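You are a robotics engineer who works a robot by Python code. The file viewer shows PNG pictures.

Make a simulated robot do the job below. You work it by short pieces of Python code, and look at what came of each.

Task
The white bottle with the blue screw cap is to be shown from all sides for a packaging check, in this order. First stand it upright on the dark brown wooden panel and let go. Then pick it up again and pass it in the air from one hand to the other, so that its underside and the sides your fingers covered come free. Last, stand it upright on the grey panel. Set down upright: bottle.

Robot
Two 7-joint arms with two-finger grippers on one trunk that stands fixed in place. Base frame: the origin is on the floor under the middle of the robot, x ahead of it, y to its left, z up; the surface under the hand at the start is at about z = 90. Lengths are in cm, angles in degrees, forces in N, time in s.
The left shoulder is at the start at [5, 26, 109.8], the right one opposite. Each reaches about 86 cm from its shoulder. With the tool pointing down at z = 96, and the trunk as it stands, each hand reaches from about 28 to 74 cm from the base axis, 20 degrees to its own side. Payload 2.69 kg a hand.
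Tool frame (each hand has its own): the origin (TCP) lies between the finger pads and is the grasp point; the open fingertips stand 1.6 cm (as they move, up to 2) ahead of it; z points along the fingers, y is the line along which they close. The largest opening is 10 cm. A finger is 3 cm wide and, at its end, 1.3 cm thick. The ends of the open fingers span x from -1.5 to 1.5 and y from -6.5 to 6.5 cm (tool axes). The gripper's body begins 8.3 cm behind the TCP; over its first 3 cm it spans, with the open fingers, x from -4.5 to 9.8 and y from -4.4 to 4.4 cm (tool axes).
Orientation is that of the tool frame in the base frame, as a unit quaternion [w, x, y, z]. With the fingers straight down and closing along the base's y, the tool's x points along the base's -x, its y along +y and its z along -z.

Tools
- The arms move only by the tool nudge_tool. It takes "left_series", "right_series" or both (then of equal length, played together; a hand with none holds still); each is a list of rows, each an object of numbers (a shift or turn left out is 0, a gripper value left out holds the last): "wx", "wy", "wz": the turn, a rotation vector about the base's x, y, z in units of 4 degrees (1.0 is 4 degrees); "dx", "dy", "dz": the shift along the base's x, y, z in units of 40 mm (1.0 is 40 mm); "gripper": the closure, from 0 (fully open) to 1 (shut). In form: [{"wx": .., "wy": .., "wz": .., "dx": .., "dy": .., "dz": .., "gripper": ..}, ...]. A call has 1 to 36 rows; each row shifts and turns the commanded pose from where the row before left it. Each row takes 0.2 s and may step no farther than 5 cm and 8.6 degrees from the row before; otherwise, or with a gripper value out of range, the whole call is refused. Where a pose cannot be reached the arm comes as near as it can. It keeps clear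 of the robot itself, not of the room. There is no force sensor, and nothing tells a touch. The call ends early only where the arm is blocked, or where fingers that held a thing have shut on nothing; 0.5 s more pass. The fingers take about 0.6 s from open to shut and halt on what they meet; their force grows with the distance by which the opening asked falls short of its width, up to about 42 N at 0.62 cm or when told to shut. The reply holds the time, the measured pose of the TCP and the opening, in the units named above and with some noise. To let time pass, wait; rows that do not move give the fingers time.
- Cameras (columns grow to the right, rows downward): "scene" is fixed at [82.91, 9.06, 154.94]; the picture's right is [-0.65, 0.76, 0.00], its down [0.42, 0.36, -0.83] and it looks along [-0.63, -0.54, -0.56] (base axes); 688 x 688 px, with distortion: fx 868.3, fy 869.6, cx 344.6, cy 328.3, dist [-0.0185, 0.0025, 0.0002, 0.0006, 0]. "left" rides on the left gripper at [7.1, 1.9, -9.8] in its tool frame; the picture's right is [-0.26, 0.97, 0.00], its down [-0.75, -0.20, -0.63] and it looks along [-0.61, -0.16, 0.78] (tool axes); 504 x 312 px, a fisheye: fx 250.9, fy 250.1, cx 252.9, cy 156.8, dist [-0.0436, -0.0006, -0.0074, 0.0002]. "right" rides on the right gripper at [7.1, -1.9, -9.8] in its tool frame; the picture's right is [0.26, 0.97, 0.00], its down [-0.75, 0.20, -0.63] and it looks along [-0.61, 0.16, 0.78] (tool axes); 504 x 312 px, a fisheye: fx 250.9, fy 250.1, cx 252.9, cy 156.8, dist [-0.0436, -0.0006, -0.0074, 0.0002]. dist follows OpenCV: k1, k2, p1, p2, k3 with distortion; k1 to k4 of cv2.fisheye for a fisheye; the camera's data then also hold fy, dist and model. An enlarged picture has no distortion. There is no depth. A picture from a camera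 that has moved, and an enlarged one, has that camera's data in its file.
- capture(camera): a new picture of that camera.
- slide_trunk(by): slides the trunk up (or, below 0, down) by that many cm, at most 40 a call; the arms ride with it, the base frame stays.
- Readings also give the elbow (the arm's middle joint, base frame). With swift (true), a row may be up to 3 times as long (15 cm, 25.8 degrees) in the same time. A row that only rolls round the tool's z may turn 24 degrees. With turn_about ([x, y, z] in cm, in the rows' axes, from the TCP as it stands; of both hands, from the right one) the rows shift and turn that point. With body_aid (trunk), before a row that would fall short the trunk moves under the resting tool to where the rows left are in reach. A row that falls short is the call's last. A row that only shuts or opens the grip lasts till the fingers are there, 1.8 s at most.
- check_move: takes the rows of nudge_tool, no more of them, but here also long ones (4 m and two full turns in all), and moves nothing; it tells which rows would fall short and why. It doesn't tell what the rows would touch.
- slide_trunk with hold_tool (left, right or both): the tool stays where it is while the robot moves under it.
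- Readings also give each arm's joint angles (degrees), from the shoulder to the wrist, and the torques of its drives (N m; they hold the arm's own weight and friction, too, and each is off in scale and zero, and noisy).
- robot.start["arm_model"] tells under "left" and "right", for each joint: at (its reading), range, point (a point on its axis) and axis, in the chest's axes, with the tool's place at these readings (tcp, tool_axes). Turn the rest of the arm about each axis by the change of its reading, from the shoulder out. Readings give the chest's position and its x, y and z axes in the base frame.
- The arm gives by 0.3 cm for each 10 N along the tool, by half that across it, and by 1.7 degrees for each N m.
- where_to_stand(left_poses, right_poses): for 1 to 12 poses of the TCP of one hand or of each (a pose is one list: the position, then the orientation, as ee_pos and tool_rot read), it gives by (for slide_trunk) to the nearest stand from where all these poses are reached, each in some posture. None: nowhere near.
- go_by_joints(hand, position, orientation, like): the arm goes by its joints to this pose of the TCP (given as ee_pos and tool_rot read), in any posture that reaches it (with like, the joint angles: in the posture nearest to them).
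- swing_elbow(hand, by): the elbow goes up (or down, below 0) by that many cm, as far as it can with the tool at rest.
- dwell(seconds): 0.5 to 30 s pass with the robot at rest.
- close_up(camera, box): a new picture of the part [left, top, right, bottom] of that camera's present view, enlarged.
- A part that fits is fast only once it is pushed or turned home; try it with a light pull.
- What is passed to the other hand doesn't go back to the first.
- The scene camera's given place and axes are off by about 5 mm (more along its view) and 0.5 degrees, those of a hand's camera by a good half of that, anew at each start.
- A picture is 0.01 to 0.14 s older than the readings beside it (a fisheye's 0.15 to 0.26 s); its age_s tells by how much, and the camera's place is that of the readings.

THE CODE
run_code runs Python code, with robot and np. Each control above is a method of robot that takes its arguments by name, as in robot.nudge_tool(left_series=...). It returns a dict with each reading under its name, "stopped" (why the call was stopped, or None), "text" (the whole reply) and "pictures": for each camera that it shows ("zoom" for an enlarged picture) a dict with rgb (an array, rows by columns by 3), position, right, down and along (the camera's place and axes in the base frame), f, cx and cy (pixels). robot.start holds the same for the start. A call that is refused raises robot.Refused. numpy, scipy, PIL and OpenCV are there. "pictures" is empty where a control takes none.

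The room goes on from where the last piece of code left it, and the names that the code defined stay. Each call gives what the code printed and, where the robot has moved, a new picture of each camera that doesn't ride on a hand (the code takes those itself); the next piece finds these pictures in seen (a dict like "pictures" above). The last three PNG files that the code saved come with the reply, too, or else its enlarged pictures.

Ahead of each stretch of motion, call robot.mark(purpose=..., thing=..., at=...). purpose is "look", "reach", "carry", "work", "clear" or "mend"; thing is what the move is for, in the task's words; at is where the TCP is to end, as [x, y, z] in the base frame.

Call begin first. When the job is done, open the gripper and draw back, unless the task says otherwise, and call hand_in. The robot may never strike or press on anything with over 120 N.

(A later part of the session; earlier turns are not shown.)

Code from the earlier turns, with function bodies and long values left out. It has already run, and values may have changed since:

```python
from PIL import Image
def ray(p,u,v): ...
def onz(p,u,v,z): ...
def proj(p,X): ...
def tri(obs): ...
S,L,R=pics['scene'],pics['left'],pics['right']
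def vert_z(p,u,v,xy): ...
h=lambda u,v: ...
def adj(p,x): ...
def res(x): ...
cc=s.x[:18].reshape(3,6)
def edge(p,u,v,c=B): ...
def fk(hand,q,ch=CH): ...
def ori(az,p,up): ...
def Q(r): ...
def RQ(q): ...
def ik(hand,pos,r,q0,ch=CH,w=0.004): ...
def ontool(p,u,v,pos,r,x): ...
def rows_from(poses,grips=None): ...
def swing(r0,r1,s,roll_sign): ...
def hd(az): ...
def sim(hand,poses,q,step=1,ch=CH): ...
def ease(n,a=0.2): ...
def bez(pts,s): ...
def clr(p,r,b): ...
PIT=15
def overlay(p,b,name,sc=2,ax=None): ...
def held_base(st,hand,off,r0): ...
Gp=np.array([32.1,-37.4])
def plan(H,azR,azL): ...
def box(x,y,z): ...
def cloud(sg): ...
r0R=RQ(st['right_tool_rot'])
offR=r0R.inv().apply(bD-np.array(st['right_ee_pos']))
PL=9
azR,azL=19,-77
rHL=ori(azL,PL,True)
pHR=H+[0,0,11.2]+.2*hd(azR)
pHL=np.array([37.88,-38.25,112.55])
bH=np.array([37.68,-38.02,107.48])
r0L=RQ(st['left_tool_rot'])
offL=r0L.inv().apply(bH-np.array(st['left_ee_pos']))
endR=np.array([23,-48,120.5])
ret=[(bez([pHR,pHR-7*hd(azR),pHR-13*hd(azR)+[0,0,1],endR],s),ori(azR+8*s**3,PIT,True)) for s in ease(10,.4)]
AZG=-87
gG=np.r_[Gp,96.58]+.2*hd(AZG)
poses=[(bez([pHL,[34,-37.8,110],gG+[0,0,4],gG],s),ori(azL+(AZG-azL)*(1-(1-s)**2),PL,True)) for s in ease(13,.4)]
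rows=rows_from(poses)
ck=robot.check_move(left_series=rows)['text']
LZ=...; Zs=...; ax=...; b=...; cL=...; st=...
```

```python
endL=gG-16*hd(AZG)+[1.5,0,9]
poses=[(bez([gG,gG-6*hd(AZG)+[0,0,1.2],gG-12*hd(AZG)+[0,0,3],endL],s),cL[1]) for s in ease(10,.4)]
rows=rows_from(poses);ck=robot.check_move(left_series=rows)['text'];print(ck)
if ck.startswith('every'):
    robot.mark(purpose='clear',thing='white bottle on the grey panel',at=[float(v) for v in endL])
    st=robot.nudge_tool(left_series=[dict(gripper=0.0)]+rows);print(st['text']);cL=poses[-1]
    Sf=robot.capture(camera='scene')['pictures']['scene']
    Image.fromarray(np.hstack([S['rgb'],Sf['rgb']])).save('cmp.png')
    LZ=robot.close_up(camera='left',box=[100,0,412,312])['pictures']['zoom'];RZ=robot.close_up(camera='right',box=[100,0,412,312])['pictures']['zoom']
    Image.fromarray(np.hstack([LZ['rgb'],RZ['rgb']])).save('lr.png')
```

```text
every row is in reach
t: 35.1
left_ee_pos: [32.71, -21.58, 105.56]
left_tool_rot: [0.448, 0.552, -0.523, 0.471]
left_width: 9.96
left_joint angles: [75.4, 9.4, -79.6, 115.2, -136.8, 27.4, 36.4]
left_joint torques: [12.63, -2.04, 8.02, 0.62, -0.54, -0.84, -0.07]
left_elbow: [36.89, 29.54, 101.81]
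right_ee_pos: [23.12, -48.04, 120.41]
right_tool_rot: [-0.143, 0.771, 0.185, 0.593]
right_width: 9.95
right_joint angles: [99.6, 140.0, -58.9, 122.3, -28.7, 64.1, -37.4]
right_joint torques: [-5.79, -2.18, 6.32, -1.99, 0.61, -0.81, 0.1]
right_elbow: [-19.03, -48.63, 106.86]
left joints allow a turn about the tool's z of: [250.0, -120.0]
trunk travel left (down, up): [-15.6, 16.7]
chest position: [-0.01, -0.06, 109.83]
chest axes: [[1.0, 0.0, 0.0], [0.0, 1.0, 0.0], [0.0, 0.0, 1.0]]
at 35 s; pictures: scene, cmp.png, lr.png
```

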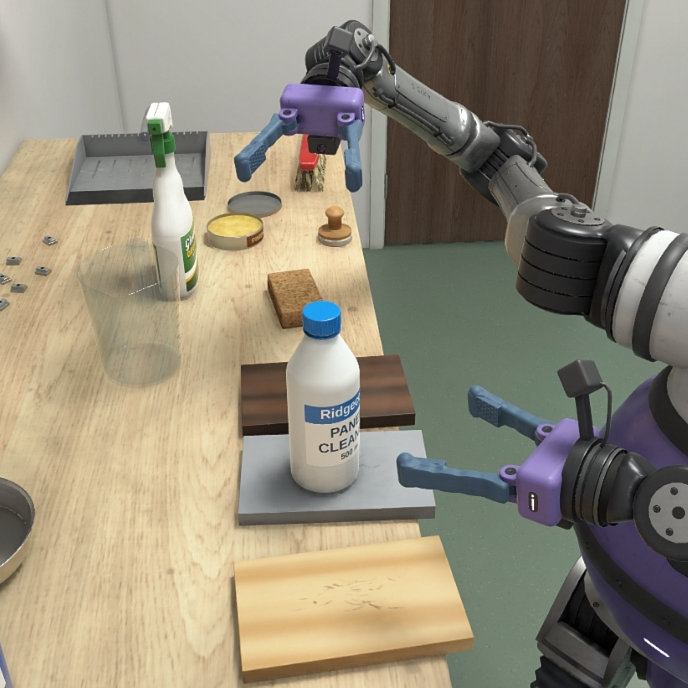

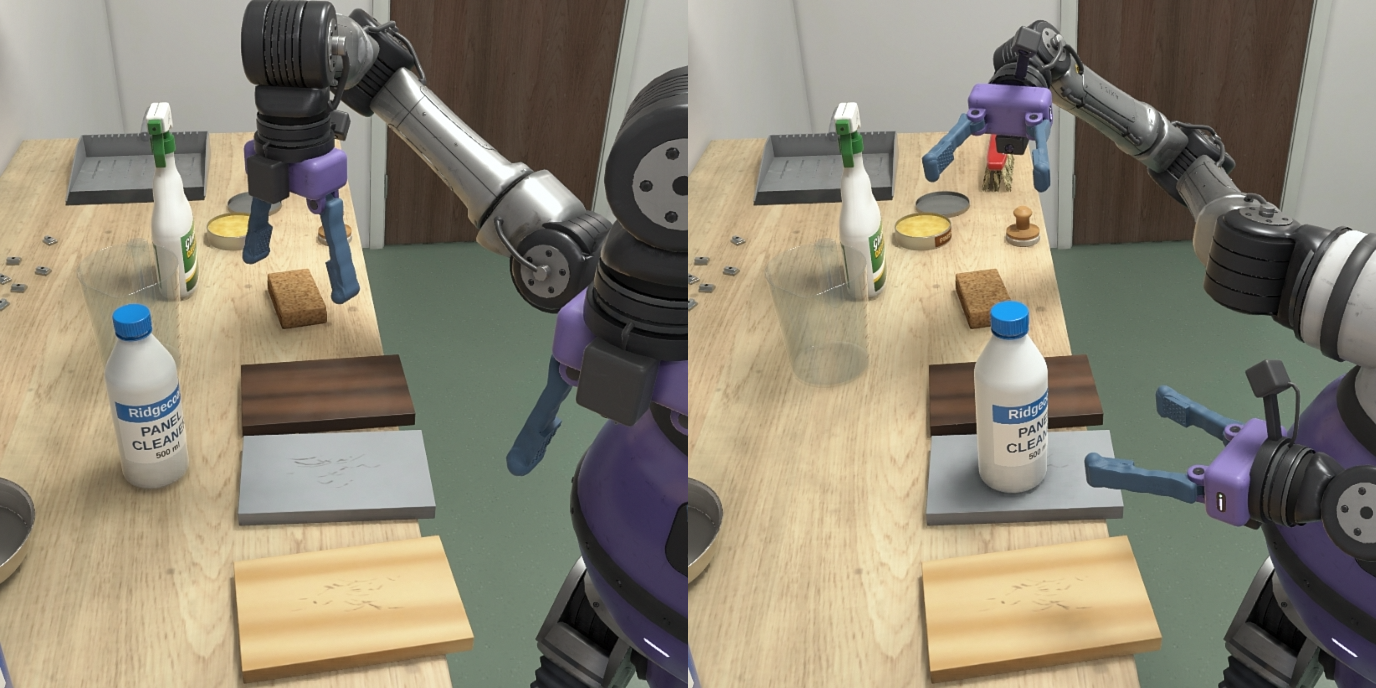

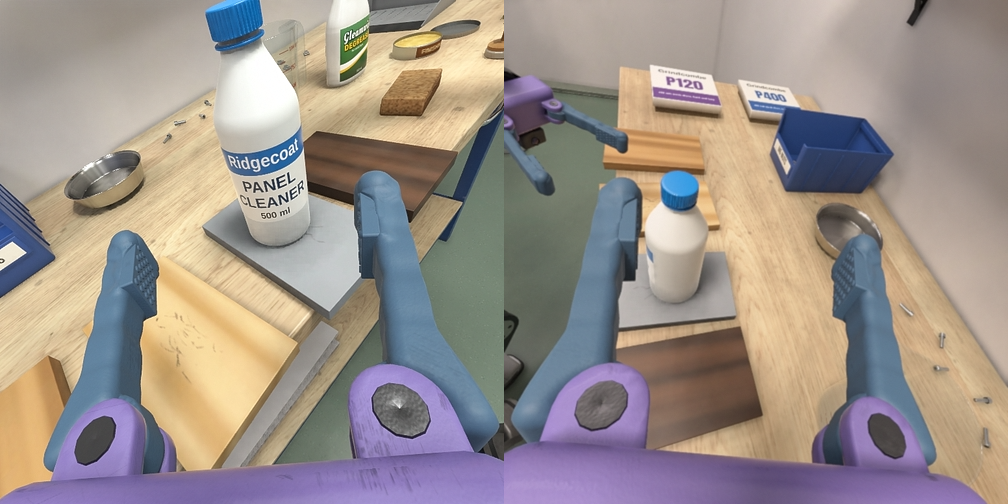

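Request:
hand_in()

```text
Handed in.
```

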